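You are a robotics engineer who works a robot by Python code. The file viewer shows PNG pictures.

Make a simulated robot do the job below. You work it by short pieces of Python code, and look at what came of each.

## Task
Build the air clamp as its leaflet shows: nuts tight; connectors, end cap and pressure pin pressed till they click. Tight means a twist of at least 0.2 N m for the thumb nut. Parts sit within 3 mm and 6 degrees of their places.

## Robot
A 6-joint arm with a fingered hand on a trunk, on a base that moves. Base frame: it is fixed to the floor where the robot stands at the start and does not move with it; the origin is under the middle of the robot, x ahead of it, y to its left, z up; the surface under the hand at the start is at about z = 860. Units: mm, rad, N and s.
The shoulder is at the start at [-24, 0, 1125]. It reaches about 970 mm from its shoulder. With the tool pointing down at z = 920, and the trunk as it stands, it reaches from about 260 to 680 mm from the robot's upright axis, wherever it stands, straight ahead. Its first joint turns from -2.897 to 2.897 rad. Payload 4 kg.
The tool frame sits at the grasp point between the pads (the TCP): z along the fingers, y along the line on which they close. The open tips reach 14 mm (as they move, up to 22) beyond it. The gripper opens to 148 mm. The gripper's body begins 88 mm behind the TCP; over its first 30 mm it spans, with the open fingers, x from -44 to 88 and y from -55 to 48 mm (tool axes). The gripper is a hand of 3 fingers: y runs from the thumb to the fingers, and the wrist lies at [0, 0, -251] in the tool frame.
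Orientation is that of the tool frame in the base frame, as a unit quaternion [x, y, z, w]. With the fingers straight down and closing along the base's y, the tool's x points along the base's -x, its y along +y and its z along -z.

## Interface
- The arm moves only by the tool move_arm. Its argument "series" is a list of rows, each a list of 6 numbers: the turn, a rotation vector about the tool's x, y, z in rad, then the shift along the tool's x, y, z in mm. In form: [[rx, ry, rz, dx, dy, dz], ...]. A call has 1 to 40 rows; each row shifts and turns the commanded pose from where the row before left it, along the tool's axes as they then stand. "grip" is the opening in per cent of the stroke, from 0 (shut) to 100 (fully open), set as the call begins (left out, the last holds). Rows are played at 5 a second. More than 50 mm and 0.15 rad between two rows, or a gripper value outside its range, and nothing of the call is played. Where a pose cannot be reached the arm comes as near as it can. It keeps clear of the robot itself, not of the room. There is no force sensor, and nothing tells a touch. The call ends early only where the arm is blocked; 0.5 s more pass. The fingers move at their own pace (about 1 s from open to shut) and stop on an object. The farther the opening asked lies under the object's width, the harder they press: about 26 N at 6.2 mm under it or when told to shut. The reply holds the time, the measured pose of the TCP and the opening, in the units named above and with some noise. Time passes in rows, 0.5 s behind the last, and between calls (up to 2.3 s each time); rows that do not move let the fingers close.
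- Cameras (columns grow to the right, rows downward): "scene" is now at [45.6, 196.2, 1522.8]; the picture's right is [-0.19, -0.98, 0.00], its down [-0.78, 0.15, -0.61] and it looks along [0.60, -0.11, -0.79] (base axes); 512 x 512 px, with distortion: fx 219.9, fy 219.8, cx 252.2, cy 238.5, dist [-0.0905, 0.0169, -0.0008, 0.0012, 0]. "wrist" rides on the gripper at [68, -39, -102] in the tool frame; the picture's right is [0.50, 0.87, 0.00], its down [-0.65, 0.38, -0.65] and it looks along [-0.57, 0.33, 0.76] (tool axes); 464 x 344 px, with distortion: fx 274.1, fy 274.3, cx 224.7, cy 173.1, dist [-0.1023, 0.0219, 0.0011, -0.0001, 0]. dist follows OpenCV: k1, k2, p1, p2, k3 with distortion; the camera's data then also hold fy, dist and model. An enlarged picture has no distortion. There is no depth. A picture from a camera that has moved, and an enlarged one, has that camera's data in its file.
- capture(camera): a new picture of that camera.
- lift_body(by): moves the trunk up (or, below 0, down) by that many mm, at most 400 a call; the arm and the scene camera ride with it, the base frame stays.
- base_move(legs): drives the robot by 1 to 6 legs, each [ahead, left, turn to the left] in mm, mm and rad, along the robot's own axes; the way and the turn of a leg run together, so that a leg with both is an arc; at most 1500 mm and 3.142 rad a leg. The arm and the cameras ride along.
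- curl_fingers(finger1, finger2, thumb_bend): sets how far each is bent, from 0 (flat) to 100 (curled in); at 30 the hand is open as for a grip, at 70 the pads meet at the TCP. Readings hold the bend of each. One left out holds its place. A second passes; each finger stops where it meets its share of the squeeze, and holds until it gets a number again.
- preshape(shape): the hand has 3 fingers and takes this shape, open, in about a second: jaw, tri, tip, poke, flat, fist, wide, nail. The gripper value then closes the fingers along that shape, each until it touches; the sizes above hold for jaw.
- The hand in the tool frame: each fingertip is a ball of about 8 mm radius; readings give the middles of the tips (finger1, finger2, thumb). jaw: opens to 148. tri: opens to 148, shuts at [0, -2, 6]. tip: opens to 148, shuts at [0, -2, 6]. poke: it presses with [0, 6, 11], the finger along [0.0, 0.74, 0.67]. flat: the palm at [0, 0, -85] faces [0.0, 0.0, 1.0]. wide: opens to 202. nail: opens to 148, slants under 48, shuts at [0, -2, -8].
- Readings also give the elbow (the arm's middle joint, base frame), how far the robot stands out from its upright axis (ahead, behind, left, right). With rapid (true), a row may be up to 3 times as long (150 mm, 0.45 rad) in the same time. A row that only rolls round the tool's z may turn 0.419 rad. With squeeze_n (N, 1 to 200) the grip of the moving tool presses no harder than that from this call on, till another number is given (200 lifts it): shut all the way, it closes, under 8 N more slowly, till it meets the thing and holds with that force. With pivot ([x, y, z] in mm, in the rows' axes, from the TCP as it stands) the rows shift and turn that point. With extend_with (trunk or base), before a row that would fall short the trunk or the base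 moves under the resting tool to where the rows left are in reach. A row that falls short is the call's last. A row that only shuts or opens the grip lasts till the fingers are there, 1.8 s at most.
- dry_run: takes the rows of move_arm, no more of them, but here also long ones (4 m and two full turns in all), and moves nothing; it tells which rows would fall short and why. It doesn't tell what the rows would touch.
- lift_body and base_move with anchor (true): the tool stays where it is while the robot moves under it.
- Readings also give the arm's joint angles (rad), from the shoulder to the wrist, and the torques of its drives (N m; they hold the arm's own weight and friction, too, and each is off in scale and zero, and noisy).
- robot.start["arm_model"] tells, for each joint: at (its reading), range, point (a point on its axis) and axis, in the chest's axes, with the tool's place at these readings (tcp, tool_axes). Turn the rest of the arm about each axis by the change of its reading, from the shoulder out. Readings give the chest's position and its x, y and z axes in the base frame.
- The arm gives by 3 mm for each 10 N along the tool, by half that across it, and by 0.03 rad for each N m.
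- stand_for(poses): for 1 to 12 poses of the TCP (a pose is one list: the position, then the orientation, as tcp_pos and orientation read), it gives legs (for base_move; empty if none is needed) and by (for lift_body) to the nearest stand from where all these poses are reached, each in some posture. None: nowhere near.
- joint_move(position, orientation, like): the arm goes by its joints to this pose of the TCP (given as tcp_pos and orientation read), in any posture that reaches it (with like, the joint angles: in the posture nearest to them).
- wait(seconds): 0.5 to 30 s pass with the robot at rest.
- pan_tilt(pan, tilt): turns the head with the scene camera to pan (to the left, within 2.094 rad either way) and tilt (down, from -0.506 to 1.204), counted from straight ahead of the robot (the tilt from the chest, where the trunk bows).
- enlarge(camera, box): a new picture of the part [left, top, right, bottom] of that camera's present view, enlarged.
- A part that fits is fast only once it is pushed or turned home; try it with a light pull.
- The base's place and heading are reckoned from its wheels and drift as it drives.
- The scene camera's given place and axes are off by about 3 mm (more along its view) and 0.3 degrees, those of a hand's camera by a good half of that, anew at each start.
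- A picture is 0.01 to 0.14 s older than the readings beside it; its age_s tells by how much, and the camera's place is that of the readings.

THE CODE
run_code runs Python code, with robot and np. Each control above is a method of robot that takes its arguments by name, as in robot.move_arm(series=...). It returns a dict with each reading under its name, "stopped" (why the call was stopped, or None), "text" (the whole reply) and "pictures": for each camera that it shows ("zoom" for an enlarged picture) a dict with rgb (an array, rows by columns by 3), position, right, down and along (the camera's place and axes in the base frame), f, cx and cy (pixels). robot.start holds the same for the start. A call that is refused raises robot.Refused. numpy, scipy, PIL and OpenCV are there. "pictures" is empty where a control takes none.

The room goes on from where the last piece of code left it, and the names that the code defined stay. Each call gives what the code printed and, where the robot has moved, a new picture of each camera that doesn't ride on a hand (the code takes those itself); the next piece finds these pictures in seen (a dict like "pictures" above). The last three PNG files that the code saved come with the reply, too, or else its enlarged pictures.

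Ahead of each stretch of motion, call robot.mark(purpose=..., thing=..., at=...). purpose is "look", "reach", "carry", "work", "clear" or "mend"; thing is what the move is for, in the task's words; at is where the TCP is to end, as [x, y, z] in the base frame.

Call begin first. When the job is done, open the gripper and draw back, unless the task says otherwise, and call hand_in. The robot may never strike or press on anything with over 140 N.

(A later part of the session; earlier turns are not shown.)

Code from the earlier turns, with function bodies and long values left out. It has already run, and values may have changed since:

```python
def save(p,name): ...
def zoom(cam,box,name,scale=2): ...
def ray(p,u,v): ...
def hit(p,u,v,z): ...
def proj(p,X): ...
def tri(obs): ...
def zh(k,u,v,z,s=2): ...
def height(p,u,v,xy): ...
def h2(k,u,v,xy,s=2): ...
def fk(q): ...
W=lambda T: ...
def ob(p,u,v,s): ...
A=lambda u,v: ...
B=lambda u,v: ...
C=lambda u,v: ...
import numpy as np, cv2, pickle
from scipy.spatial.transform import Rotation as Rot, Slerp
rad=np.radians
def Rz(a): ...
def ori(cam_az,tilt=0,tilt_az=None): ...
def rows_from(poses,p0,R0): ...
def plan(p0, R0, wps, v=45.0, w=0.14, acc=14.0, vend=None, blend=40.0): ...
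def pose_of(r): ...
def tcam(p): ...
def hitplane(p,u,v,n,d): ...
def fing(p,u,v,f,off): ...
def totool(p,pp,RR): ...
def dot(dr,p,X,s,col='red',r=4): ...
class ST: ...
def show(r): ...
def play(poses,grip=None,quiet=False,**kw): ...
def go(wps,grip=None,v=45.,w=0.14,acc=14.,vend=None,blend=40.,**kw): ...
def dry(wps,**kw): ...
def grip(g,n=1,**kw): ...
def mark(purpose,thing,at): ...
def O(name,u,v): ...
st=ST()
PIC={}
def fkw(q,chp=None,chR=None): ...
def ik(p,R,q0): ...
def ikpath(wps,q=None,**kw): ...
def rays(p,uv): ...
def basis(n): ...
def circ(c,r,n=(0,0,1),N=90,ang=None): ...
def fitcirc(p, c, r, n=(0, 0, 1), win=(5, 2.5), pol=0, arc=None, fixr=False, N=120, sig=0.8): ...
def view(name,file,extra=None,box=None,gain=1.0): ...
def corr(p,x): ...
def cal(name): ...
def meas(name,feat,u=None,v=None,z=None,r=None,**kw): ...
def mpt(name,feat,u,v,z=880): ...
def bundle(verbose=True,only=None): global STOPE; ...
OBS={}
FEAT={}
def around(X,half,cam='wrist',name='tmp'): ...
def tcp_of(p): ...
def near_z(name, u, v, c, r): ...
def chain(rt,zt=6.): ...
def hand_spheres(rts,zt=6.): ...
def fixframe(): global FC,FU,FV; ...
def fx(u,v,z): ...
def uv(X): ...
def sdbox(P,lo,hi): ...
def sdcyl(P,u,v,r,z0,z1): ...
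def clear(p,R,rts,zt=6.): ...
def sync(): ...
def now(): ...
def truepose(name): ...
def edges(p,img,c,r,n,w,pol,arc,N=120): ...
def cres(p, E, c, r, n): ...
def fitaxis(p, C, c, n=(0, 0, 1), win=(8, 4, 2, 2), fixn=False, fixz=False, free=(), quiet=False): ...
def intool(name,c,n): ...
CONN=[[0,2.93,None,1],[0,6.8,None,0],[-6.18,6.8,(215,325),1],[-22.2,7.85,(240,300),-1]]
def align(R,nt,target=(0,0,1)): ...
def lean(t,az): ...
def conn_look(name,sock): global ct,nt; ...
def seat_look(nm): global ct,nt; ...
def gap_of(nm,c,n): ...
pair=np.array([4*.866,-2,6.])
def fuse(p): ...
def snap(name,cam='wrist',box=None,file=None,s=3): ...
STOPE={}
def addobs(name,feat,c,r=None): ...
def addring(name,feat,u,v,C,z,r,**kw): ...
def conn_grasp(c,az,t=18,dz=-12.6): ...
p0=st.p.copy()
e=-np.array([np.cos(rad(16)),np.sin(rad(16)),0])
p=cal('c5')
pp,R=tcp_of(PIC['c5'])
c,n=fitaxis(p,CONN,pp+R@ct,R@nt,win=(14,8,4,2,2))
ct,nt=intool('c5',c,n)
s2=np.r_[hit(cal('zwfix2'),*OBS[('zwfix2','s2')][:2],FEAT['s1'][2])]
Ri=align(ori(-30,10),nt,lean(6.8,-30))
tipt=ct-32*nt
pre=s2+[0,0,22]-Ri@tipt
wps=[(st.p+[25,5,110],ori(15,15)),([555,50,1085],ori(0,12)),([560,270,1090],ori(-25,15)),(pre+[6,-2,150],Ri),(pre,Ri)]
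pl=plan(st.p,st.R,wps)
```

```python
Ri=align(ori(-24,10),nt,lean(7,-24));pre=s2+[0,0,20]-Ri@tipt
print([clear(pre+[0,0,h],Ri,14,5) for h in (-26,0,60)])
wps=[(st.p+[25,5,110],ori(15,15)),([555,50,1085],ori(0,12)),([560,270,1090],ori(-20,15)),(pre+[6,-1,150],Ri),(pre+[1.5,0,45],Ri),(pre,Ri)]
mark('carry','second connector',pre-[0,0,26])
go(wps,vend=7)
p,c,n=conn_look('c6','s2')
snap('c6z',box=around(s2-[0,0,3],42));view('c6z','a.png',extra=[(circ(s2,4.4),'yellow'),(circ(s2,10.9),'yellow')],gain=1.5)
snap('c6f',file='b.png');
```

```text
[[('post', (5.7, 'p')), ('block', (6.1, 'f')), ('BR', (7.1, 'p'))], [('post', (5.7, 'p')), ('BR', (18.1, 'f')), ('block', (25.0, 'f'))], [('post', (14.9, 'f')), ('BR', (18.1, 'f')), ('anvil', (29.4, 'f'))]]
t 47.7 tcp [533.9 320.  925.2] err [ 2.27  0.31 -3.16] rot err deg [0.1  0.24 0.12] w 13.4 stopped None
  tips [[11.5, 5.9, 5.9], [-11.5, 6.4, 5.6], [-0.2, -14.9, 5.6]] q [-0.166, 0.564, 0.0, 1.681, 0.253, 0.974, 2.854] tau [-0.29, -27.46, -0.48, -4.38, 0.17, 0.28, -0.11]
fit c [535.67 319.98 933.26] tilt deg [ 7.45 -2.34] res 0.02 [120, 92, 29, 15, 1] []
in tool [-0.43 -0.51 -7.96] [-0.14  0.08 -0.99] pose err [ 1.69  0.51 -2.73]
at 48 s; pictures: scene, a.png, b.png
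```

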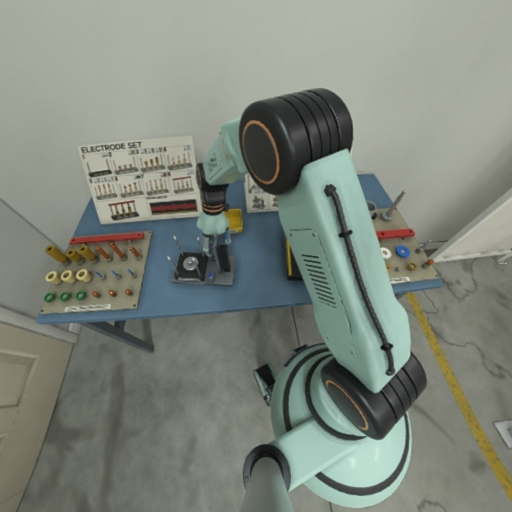

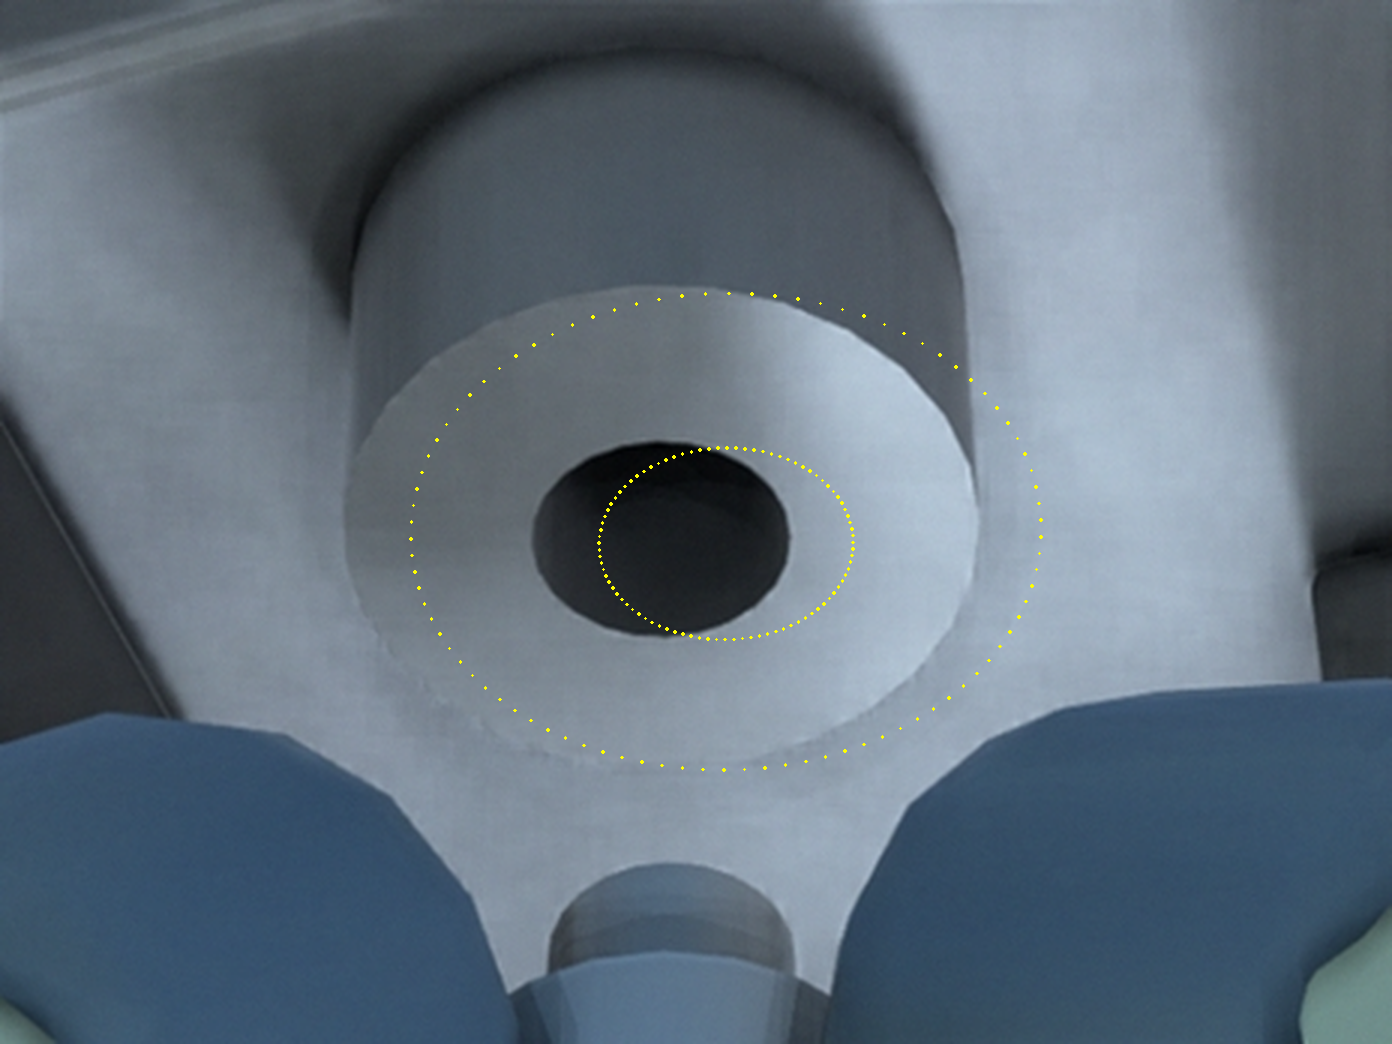

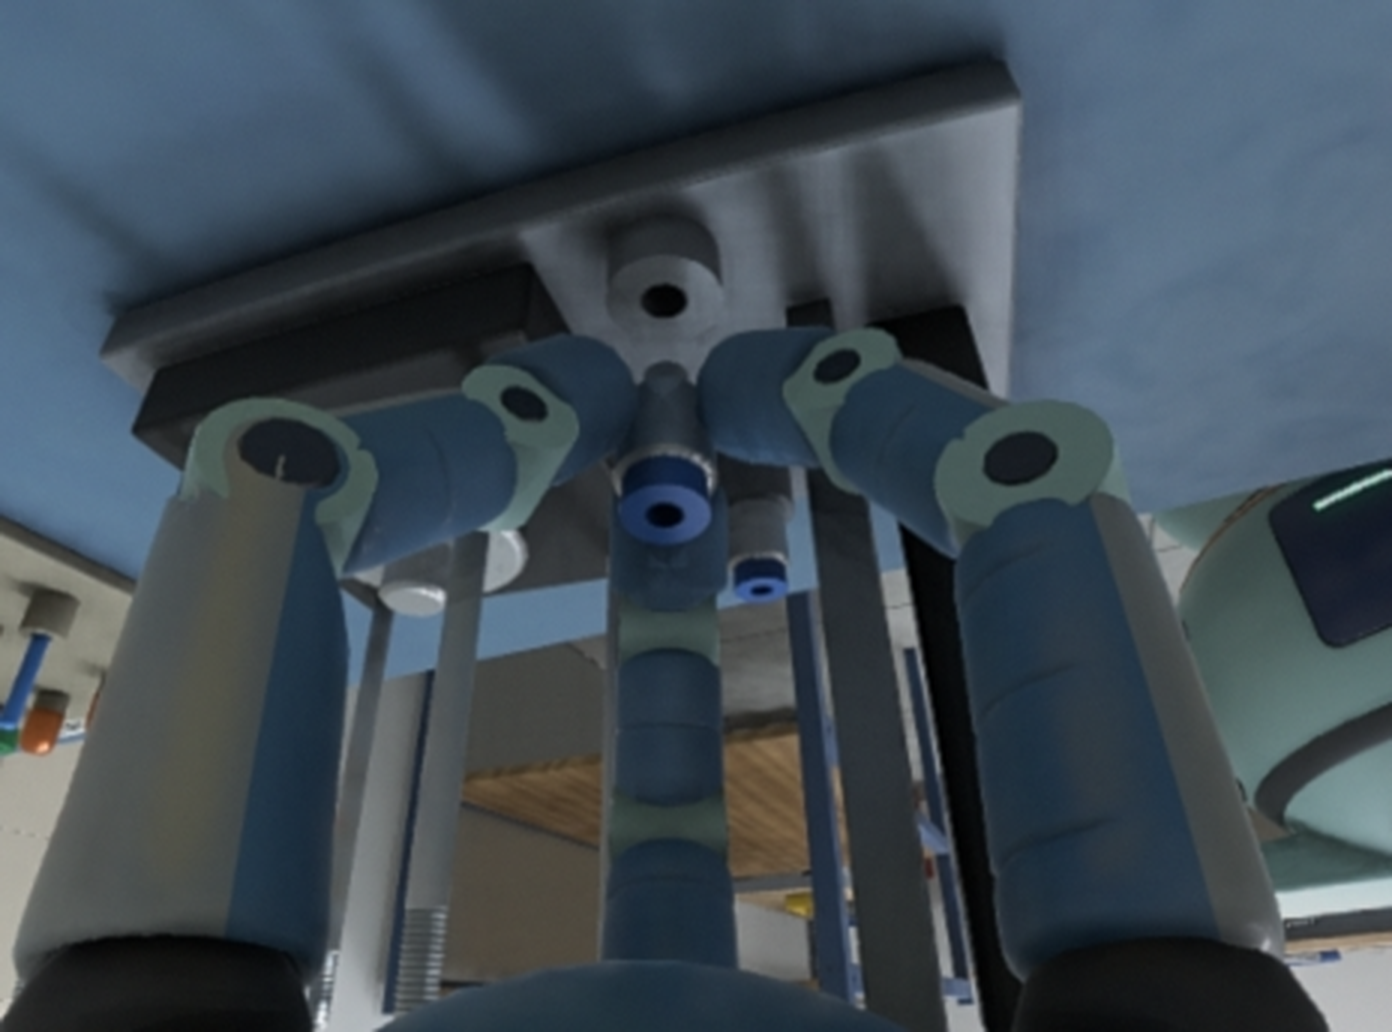

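```python
meas('c6z','s2',661,538,pol=1)
snap('c6y',box=[215,160,295,220]);meas('c6y','ctop1',pol=1,win=(14,8,4,2))
meas('zwfix2','s2o',296,855,884.4,10.93,pol=-1,arc=(60,300));meas('c6z','s2o',662,522,884.4,10.93,arc=(190,60))
bundle(only=['s1','s2','s2o','ctop1','FR','BL']);print(fixframe(),FC)
SOCK=[[0,4.42,None,1],[0,10.93,(190,60),0]]
p=cal('c6z');cs,_=fitaxis(p,SOCK,FEAT['s2'][:3],fixn=True)
p=cal('c6');pp,R=truepose('c6');c,n=fitaxis(p,CONN,pp+R@ct,R@nt);ct,nt=intool('c6',c,n)
print('tip-sock',c-32*n-cs,'true-cmd',pp-st.p)
view('c6y','a.png')
```

```text
c6z s2 [532.55 321.05 884.43] r 4.40 res 0.02 n 120
c6y ctop1 [449.27 330.54 906.74] r 3.21 res 0.69 n 73
zwfix2 s2o [529.94 320.77 884.4 ] r 10.96 res 0.03 n 81
c6z s2o [532.54 321.05 884.4 ] r 10.84 res 0.24 n 76
wrist [ 0.61 -1.15  0.24  2.7   1.18  3.65] sd [0.34 1.33 0.89 1.52 1.65 1.44]
scene [ 0.26 -5.27 -0.62  3.82 -0.88 -4.73] cost 34.7 174
  s1 [452.48 330.02 884.86   4.4 ] sd [0.54 0.34 1.57]
  s2 [530.46 321.92 880.47   4.5 ] sd [0.5  0.43 1.83]
  FR [ 459.8   365.06 1002.26    1.  ] sd [0.62 0.44 1.55]
  BL [ 539.49  427.55 1002.13    1.  ] sd [0.76 0.59 1.58]
  ctop1 [452.35 329.48 906.76   3.05] sd [0.78 0.33 1.59]
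  s2o [530.48 321.91 880.47  11.09] sd [0.5  0.43 1.83]
-6.8982156792504545 [ 499.75  396.32 1002.  ]
fit c [531.92 321.27 882.18] tilt deg [0. 0.] res 0.24 [120, 76] []
fit c [535.79 319.86 932.06] tilt deg [ 7.31 -2.3 ] res 0.01 [120, 92, 29, 15] []
tip-sock [-0.21 -0.13 18.17] true-cmd [ 1.84  0.35 -4.  ]
at 48 s; pictures: a.png
```

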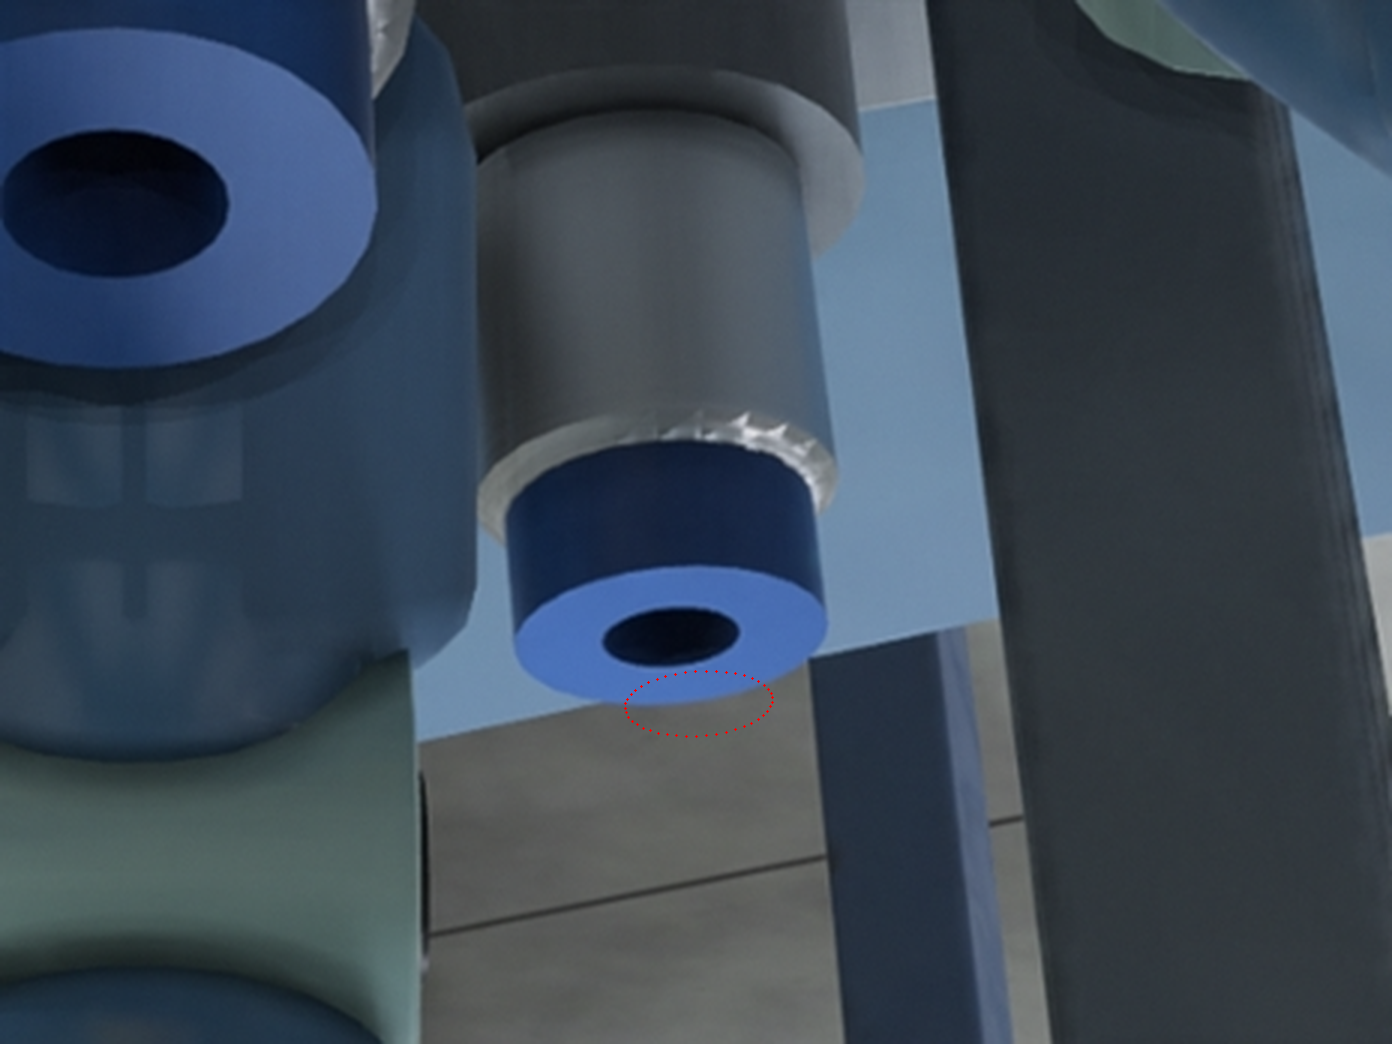

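```python
meas('c6y','ctop1',671,636,906.7,2.93,pol=1,win=(4,2))
bundle(only=['s1','s2','s2o','ctop1','FR','BL']);print(fixframe(),FC)
print({k:v*[1,1,1,1e3,1e3,1e3] for k,v in STOPE.items() if k[1]==PIC['c6']['stop']})
p=cal('c6z');cs,_=fitaxis(p,SOCK,FEAT['s2'][:3],fixn=True)
p=cal('c6');pp,R=truepose('c6');c,n=fitaxis(p,CONN,pp+R@ct,R@nt);ct,nt=intool('c6',c,n)
print('tip-sock',c-32*n-cs,'true-cmd',pp-st.p)
```

```text
c6y ctop1 [458.73 328.63 906.7 ] r 2.76 res 0.59 n 120
wrist [ 0.78 -1.28  0.26  1.78  1.39  3.54] sd [0.34 1.34 0.89 1.51 1.64 1.44]
scene [ 0.1  -5.09 -0.96  4.16 -0.9  -5.07] cost 22.2 174
  s1 [452.68 330.3  884.23   4.41] sd [0.53 0.34 1.57]
  s2 [530.36 321.49 882.54   4.48] sd [0.48 0.43 1.77]
  FR [ 459.87  365.36 1001.95    1.  ] sd [0.62 0.44 1.56]
  BL [ 539.59  427.92 1001.9     1.  ] sd [0.76 0.59 1.59]
  ctop1 [453.14 329.88 905.76   2.88] sd [0.65 0.33 1.57]
  s2o [530.38 321.48 882.55  11.03] sd [0.48 0.42 1.77]
   big zwfix FR [0.47 0.19] 0.0
-6.869626127299049 [ 499.85  396.66 1001.69]
{('wrist', 26): array([ 0.21,  0.2 , -0.04, -0.43,  0.7 , -0.26])}
fit c [531.5  320.99 883.87] tilt deg [0. 0.] res 0.02 [120, 76] []
fit c [535.37 319.61 933.54] tilt deg [ 7.49 -2.34] res 0.01 [120, 92, 29, 15] []
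tip-sock [-0.31 -0.08 17.96] true-cmd [ 1.48  0.28 -2.49]
at 48 s; pictures: none, as the robot has not moved
```

```python
mark('carry','second connector',st.p+[0,0,-26])
go([(st.p+[0.3,0.1,-15.5],st.R)],v=6,acc=3,vend=2)
p,c,n=conn_look('c7','s2');snap('c7z',box=[185,80,265,140]);p=cal('c7z')
cs,_=fitaxis(p,[[0,4.42,(175,5),1],[0,10.93,(200,340),0]],FEAT['s2'][:3],fixn=True,win=(20,12,6,3,2));print(c-32*n-cs);view('c7z','a.png',gain=1.5)
```

```text
t 49.0 tcp [533.  318.4 910.9] err [ 1.07 -1.39 -1.96] rot err deg [0.1  0.24 0.12] w 13.4 stopped None
  tips [[11.5, 5.9, 5.9], [-11.5, 6.4, 5.6], [-0.2, -14.9, 5.6]] q [-0.168, 0.588, 0.0, 1.689, 0.26, 0.942, 2.845] tau [-0.24, -27.17, -0.38, -4.35, 0.13, 0.29, -0.18]
fit c [534.4  319.95 918.89] tilt deg [ 7.38 -2.36] res 0.01 [120, 92, 29, 14, 31] []
in tool [-0.37 -0.34 -7.98] [-0.14  0.08 -0.99] pose err [ 0.23  0.53 -1.63]
fit c [531.2  320.93 883.73] tilt deg [0. 0.] res 0.24 [65, 40] []
[-0.91  0.34  3.45]
at 49 s; pictures: scene, a.png
```

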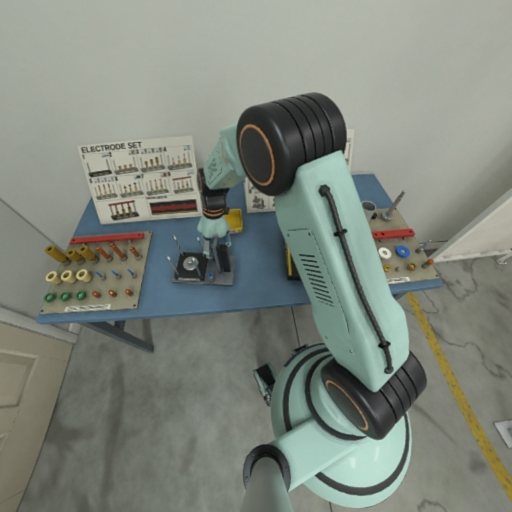

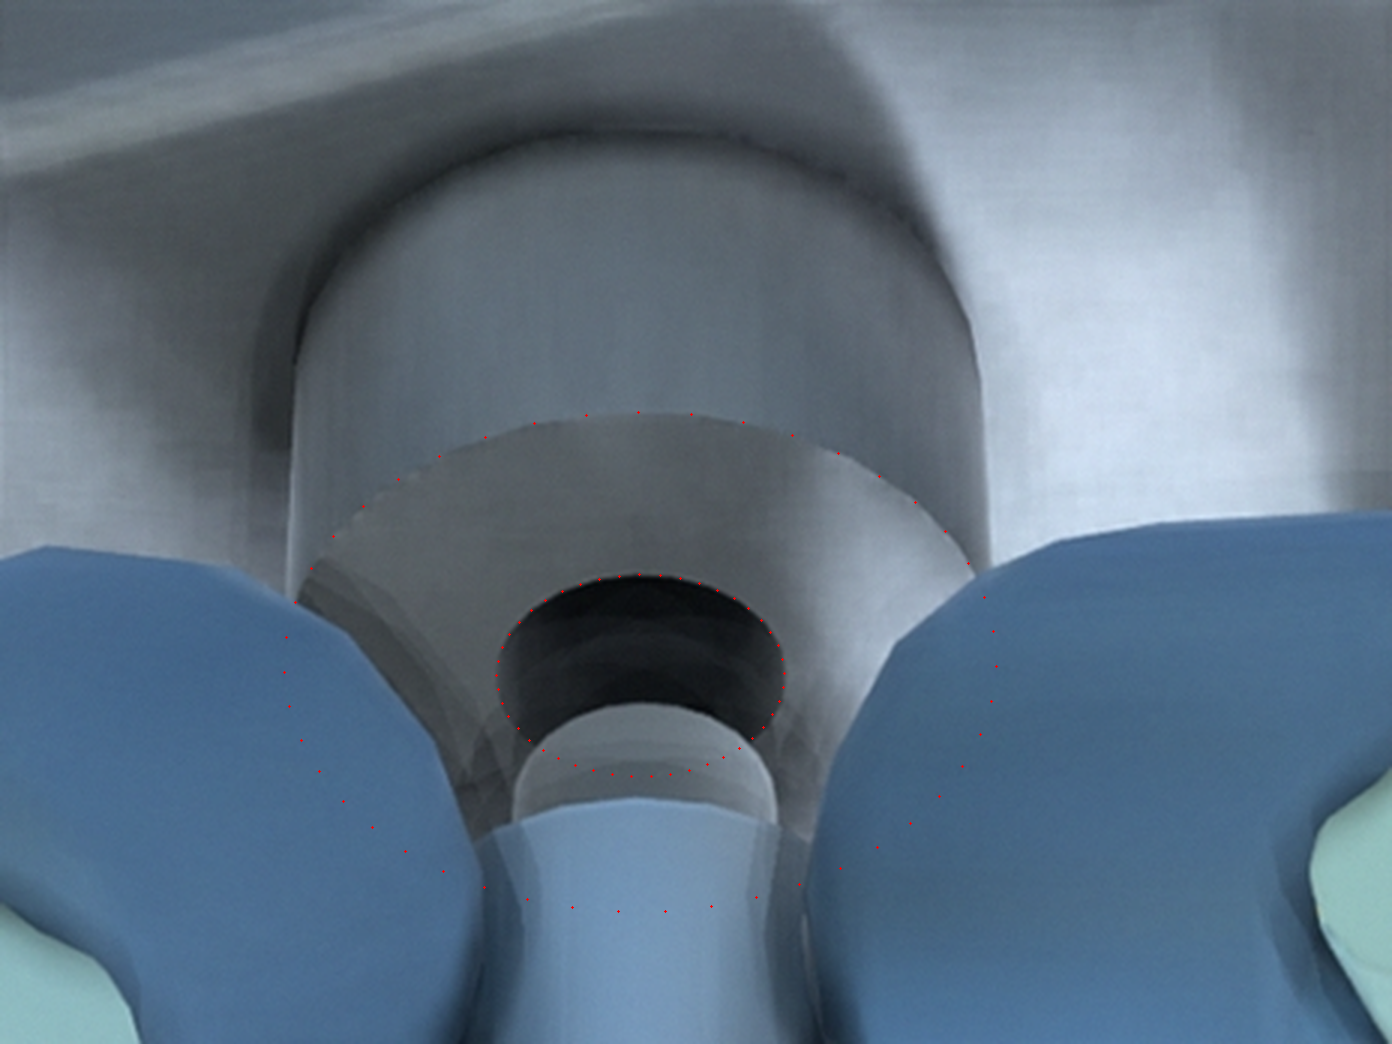

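```python
e=np.array([np.cos(rad(-22)),np.sin(rad(-22)),0]);p0=st.p.copy()
play([(p0+e*a+[0,0,z],st.R) for a,z in ((.4,-1),(.6,-2.5),(.5,-4.5),(.3,-6.5))])
snap('c8',box=[150,75,290,180]);p=cal('c8');pp,R=tcp_of(PIC['c8'])
c,n=fitaxis(p,CONN,pp+R@ct,R@nt,win=(12,8,4,2,2));ct,nt=intool('c8',c,n);print(ct,nt)
snap('c8z',box=[185,80,265,140]);p=cal('c8z')
cs,_=fitaxis(p,[[0,10.93,(215,335),0],[-11.95,10.93,(180,360),0]],c-29*n,fixn=True,win=(20,12,6,3,2));print(c-32*n-cs);view('c8z','a.png',gain=1.7)
```

```text
t 50.1 tcp [533.2 318.6 905.8] err [ 1.   -1.08 -0.56] rot err deg [0.1  0.24 0.12] w 13.4 stopped None
  tips [[11.8, 6.5, 6.6], [-11.5, 6.4, 5.6], [0.2, -14.4, 6.5]] q [-0.166, 0.602, 0.0, 1.684, 0.262, 0.934, 2.84] tau [-0.37, -25.39, 0.01, -4.0, 0.06, 0.16, -0.16]
fit c [535.34 319.82 913.61] tilt deg [ 8.72 -2.57] res 0.01 [120, 88, 29, 15] []
[-0.19 -0.39 -8.34] [-0.13  0.06 -0.99]
fit c [530.75 321.09 883.97] tilt deg [0. 0.] res 0.24 [28, 48] []
[-0.28  0.17 -1.96]
at 50 s; pictures: scene, a.png
```

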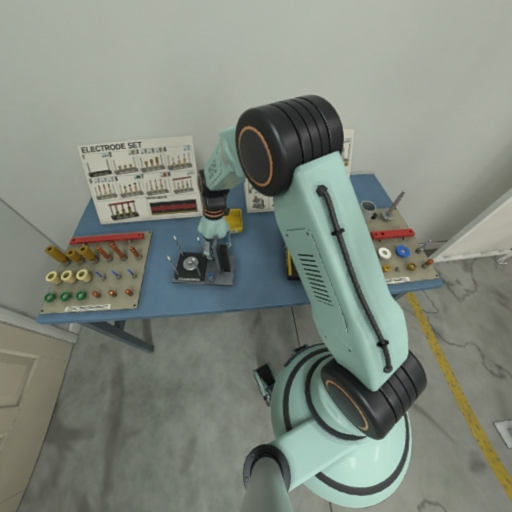

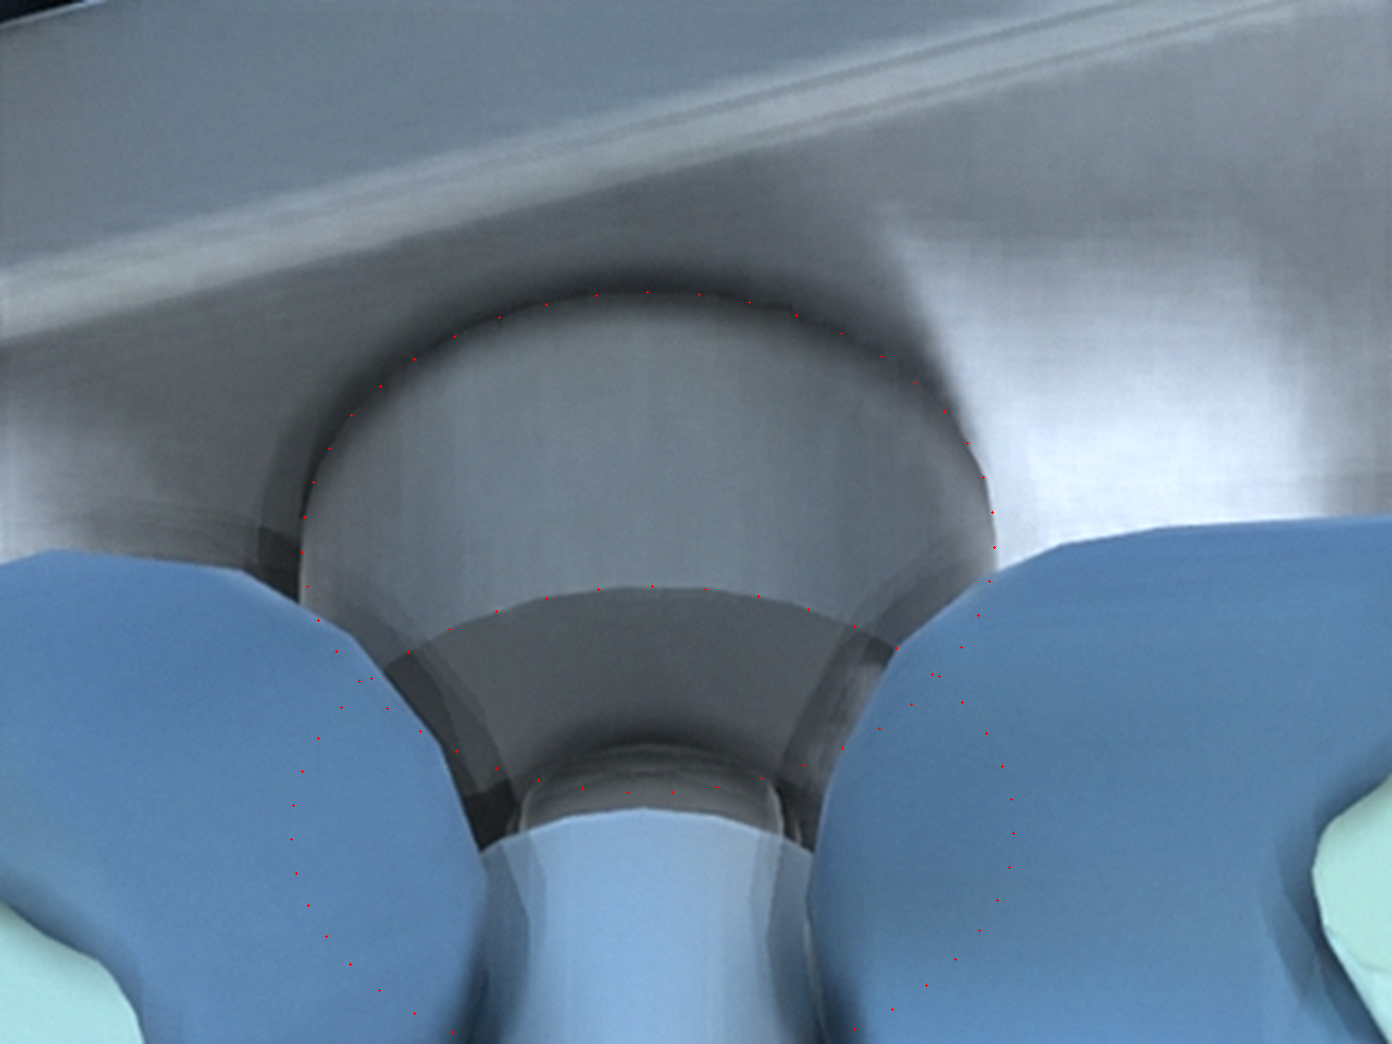

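```python
p0=st.p.copy();e=np.array([np.cos(rad(-17)),np.sin(rad(-17)),0])
mark('work','second connector',p0-2.5*e-[0,0,5])
play([(p0+e*a+[0,0,z],st.R) for a,z in ((-1,-.4),(-1.9,-1.3),(-2.5,-2.7),(-2.9,-4.4),(-3.1,-6.2),(-3.2,-8))])
snap('c9',box=[150,75,290,180]);p=cal('c9');pp,R=tcp_of(PIC['c9'])
c,n=fitaxis(p,CONN,pp+R@ct,R@nt,win=(14,8,4,2,2));ct,nt=intool('c9',c,n);print(ct,nt)
snap('c9z',box=[185,80,265,140]);print('gap',gap_of('c9z',c,n));view('c9','a.png',gain=1.5)
```

```text
t 51.4 tcp [531.1 321.  900.6] err [1.96 0.39 2.24] rot err deg [-0.05 -0.06  0.12] w 15.4 stopped None
  tips [[13.4, 5.0, 4.9], [-10.2, 6.6, 4.8], [-0.6, -13.6, 4.4]] q [-0.171, 0.604, 0.0, 1.695, 0.262, 0.918, 2.841] tau [-1.8, -19.26, -0.18, -2.43, 0.57, 0.5, -0.09]
fit c [532.46 320.47 910.13] tilt deg [ 3.27 -0.58] res 0.01 [109, 75, 27, 15] []
[-1.24  0.31 -9.22] [-0.21  0.12 -0.97]
gap 5.0
at 51 s; pictures: scene, a.png
```

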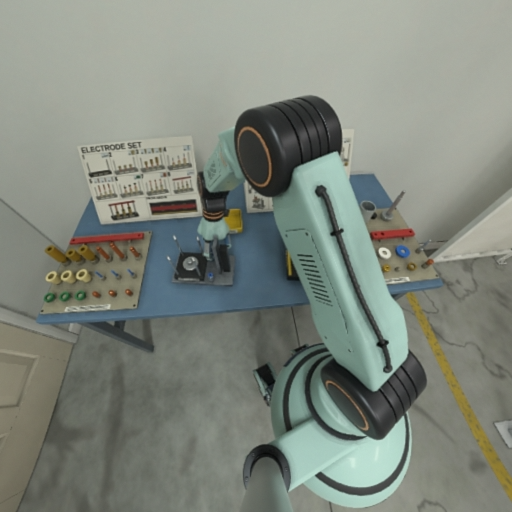

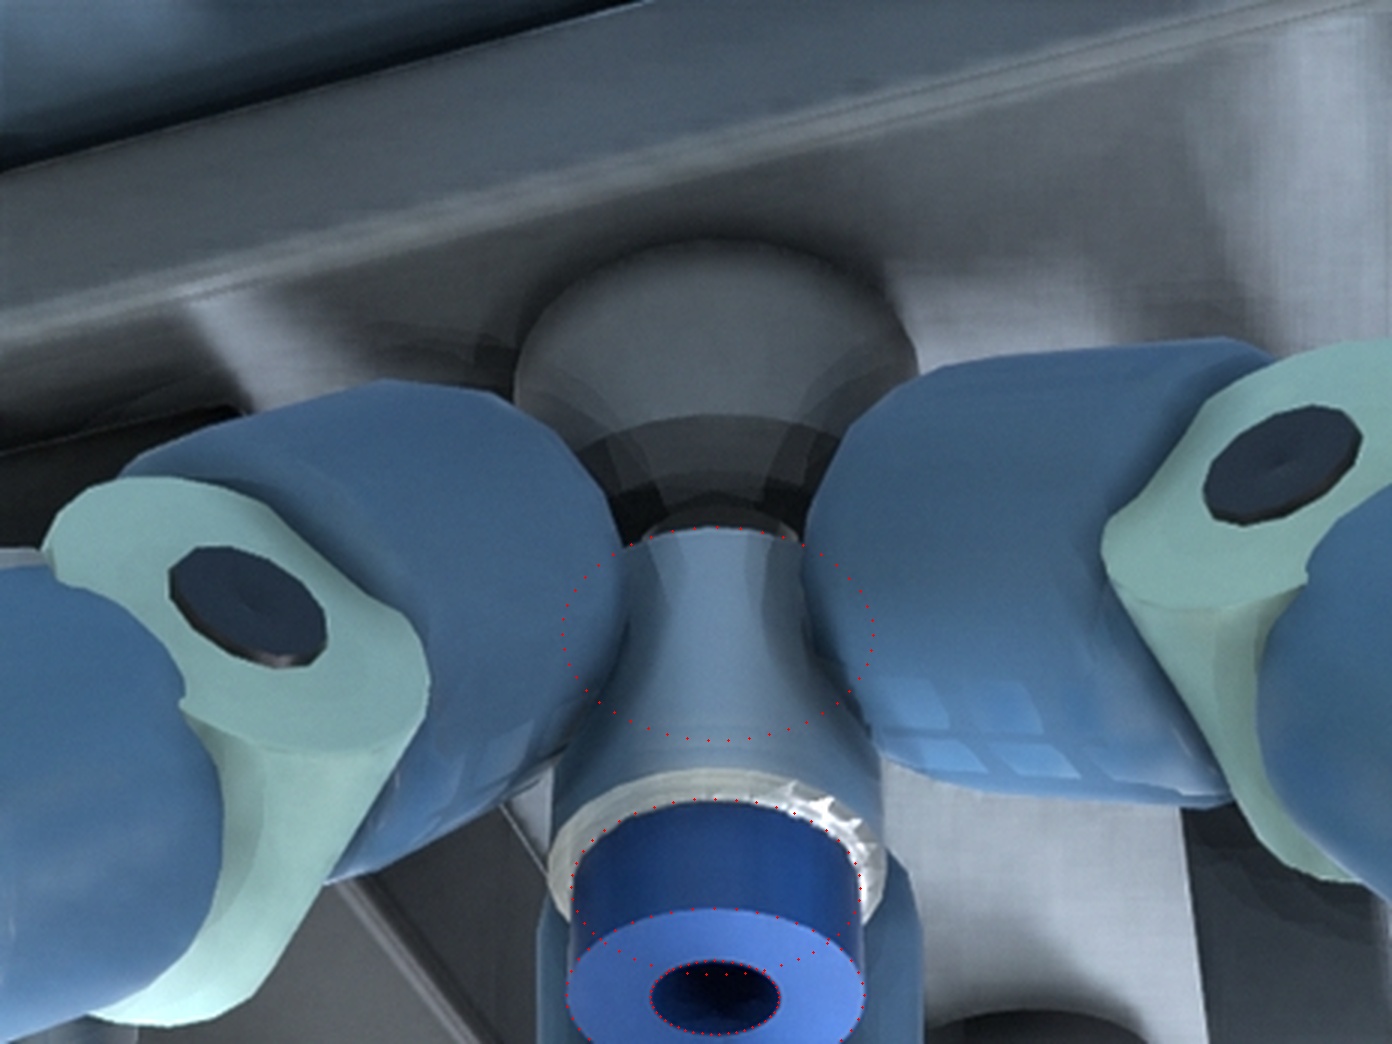

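```python
p0=st.p.copy();R=st.R;Rp=ori(-20,20)
s2=np.array([530.9,320.9,883.8])
top=s2+[0.5,-0.1,27.2];off=np.array([-1.0,0,1.3])
tg=top+[0,0,8]-Rp@pair
print(tg,[clear(tg+[0,0,h],Rp,8) for h in (6,-8)])
mark('work','second connector',tg-[0,0,5])
mid=Slerp([0,1],Rot.from_matrix([R,Rp]))
play([(p0+[1,0,4],R),(p0+[1.5,0,5],R),(p0+[1.5,0,14],mid(.3).as_matrix()),(tg+off+[0,0,-2],mid(.7).as_matrix()),(tg+off+[0,0,4.5],Rp)],grip=21,quiet=True)
grip(0,1,squeeze_n=15)
snap('c10',box=[160,75,290,173]);view('c10','a.png',gain=1.4)
```

```text
[529.8  321.38 926.01] [[('post', (9.2, 'p')), ('BR', (15.0, 'f')), ('block', (29.3, 'f'))], [('post', (9.2, 'p')), ('BR', (14.3, 'p')), ('block', (17.6, 'f'))]]
t 54.4 tcp [530.3 321.9 930.6] err [ 1.5   0.52 -1.21] rot err deg [-0.34  0.03  0.1 ] w 0.0 stopped None
  tips [[6.1, 5.1, 5.0], [-6.1, 4.8, 6.4], [-0.1, -5.1, 5.9]] q [-0.161, 0.578, 0.0, 1.649, 0.274, 1.037, 2.777] tau [-0.35, -26.53, -0.35, -4.8, 0.23, 0.37, -0.13]
at 54 s; pictures: scene, a.png
```

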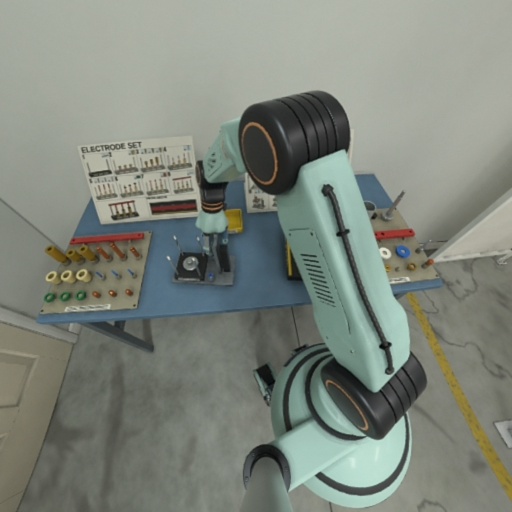

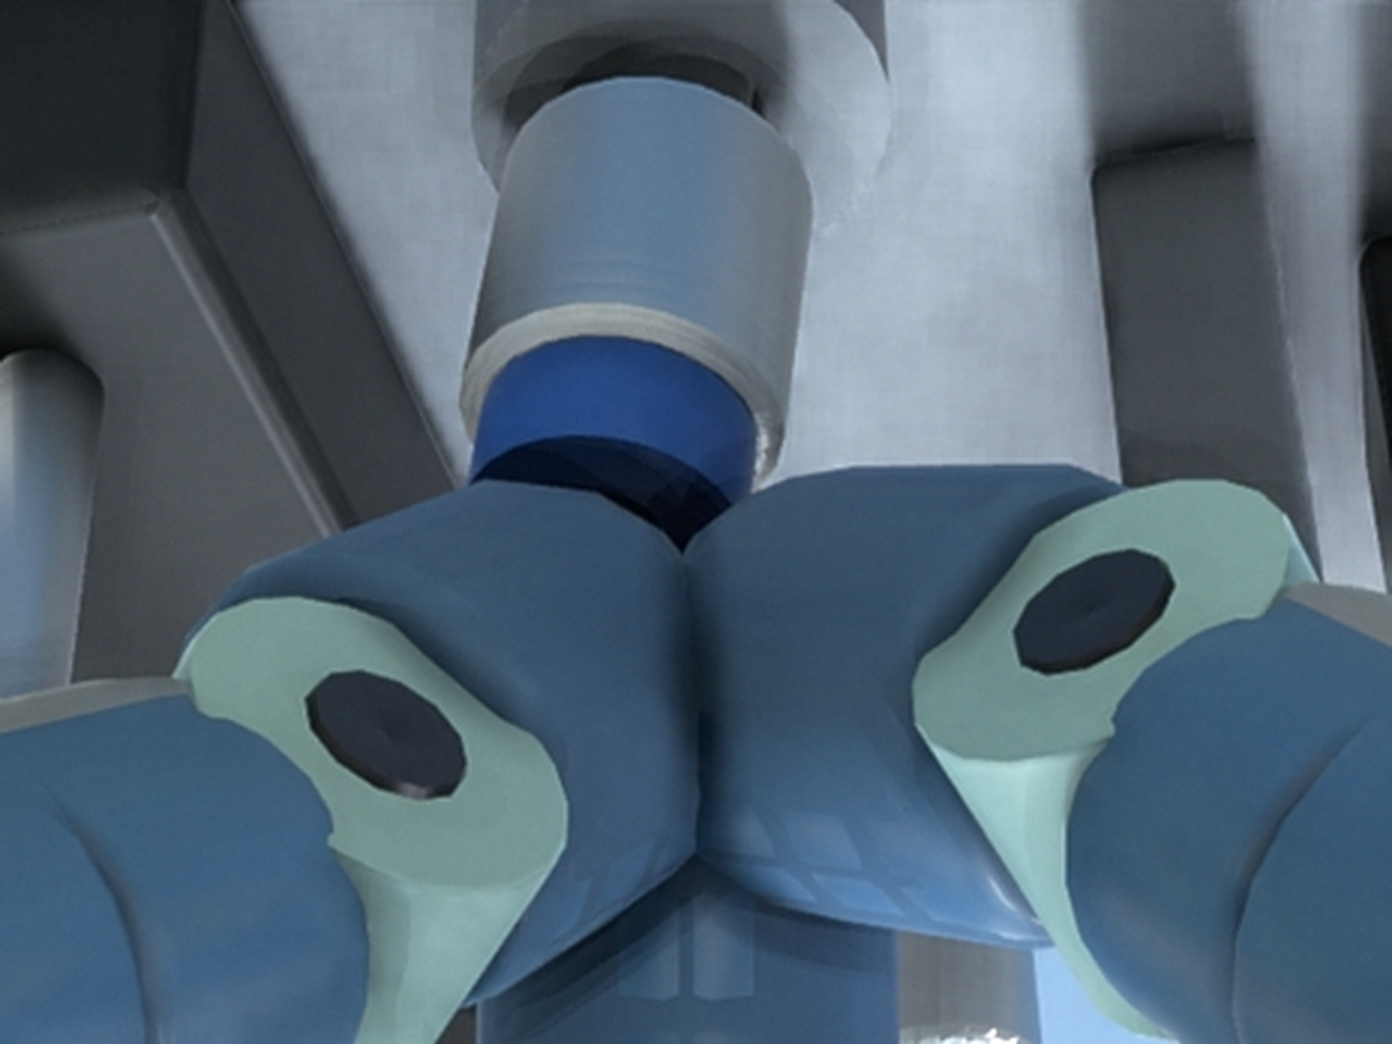

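```python
snap('c11',box=[160,55,290,153]);p=cal('c11');pp,R=tcp_of(PIC['c11'])
cs,_=fitaxis(p,[[0,10.93,(170,30),0],[-11.95,10.93,(180,360),0]],s2,fixn=True,win=(14,10,6,4,2,2))
c0=hit(cal('c10'),*O('c10',608,535)[1:],cs[2]+27)
c,n=fitaxis(p,[[0,6.8,(200,345),-1],[-6.18,6.8,(200,340),1],[-22.2,7.85,(190,350),0]],c0,(c0-cs)/27,win=(10,6,4,2,2));print('top-sock',c-cs,'tip',c-32*n-cs,'pair-top',pp+R@pair-c,'pair-sock',pp+R@pair-cs)
view('c11','a.png',gain=1.4)
```

```text
fit c [531.58 320.93 884.08] tilt deg [0. 0.] res 0.24 [66, 46] []
fit c [533.57 324.21 912.19] tilt deg [2.76 6.03] res 0.06 [2, 41, 47] []
top-sock [ 1.99  3.29 28.11] tip [ 0.45 -0.08 -3.67] pair-top [-2.02 -2.63 12.36] pair-sock [-0.03  0.66 40.47]
at 54 s; pictures: a.png
```

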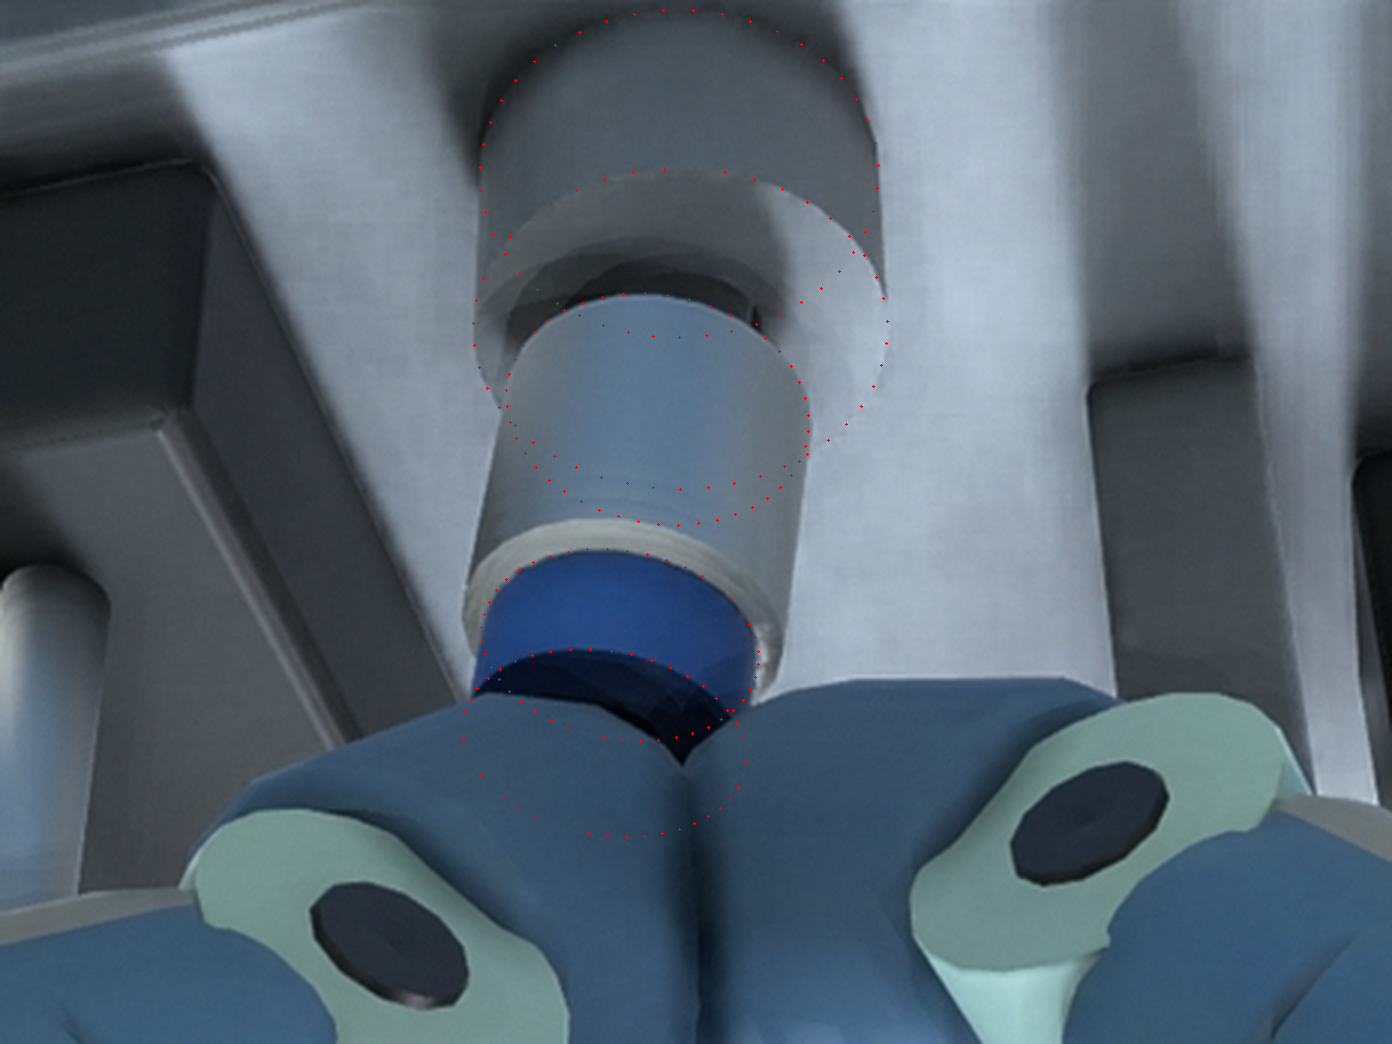

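```python
p0=st.p.copy()
mark('work','second connector',p0+[0,-.6,-11])
play([(p0+d,st.R) for d in ([1.2,1.8,-1.2],[1.8,2.6,-3.2],[1.8,2.6,-5.2],[1.1,1.4,-6.4],[.3,.1,-7.6],[-.1,-.7,-9.2],[-.1,-.7,-11.5])])
snap('c12',box=[160,55,290,153]);view('c12','a.png',gain=1.4)
```

```text
t 56.1 tcp [529.1 320.4 923.7] err [ 0.4  -0.28  3.39] rot err deg [-0.28 -0.12  0.08] w 0.0 stopped None
  tips [[3.7, 3.1, 6.0], [-6.1, 4.8, 6.4], [0.2, -5.2, 4.9]] q [-0.159, 0.592, 0.0, 1.653, 0.278, 1.021, 2.772] tau [-0.79, -17.67, -0.64, -3.01, -0.4, -0.47, -0.07]
at 56 s; pictures: scene, a.png
```

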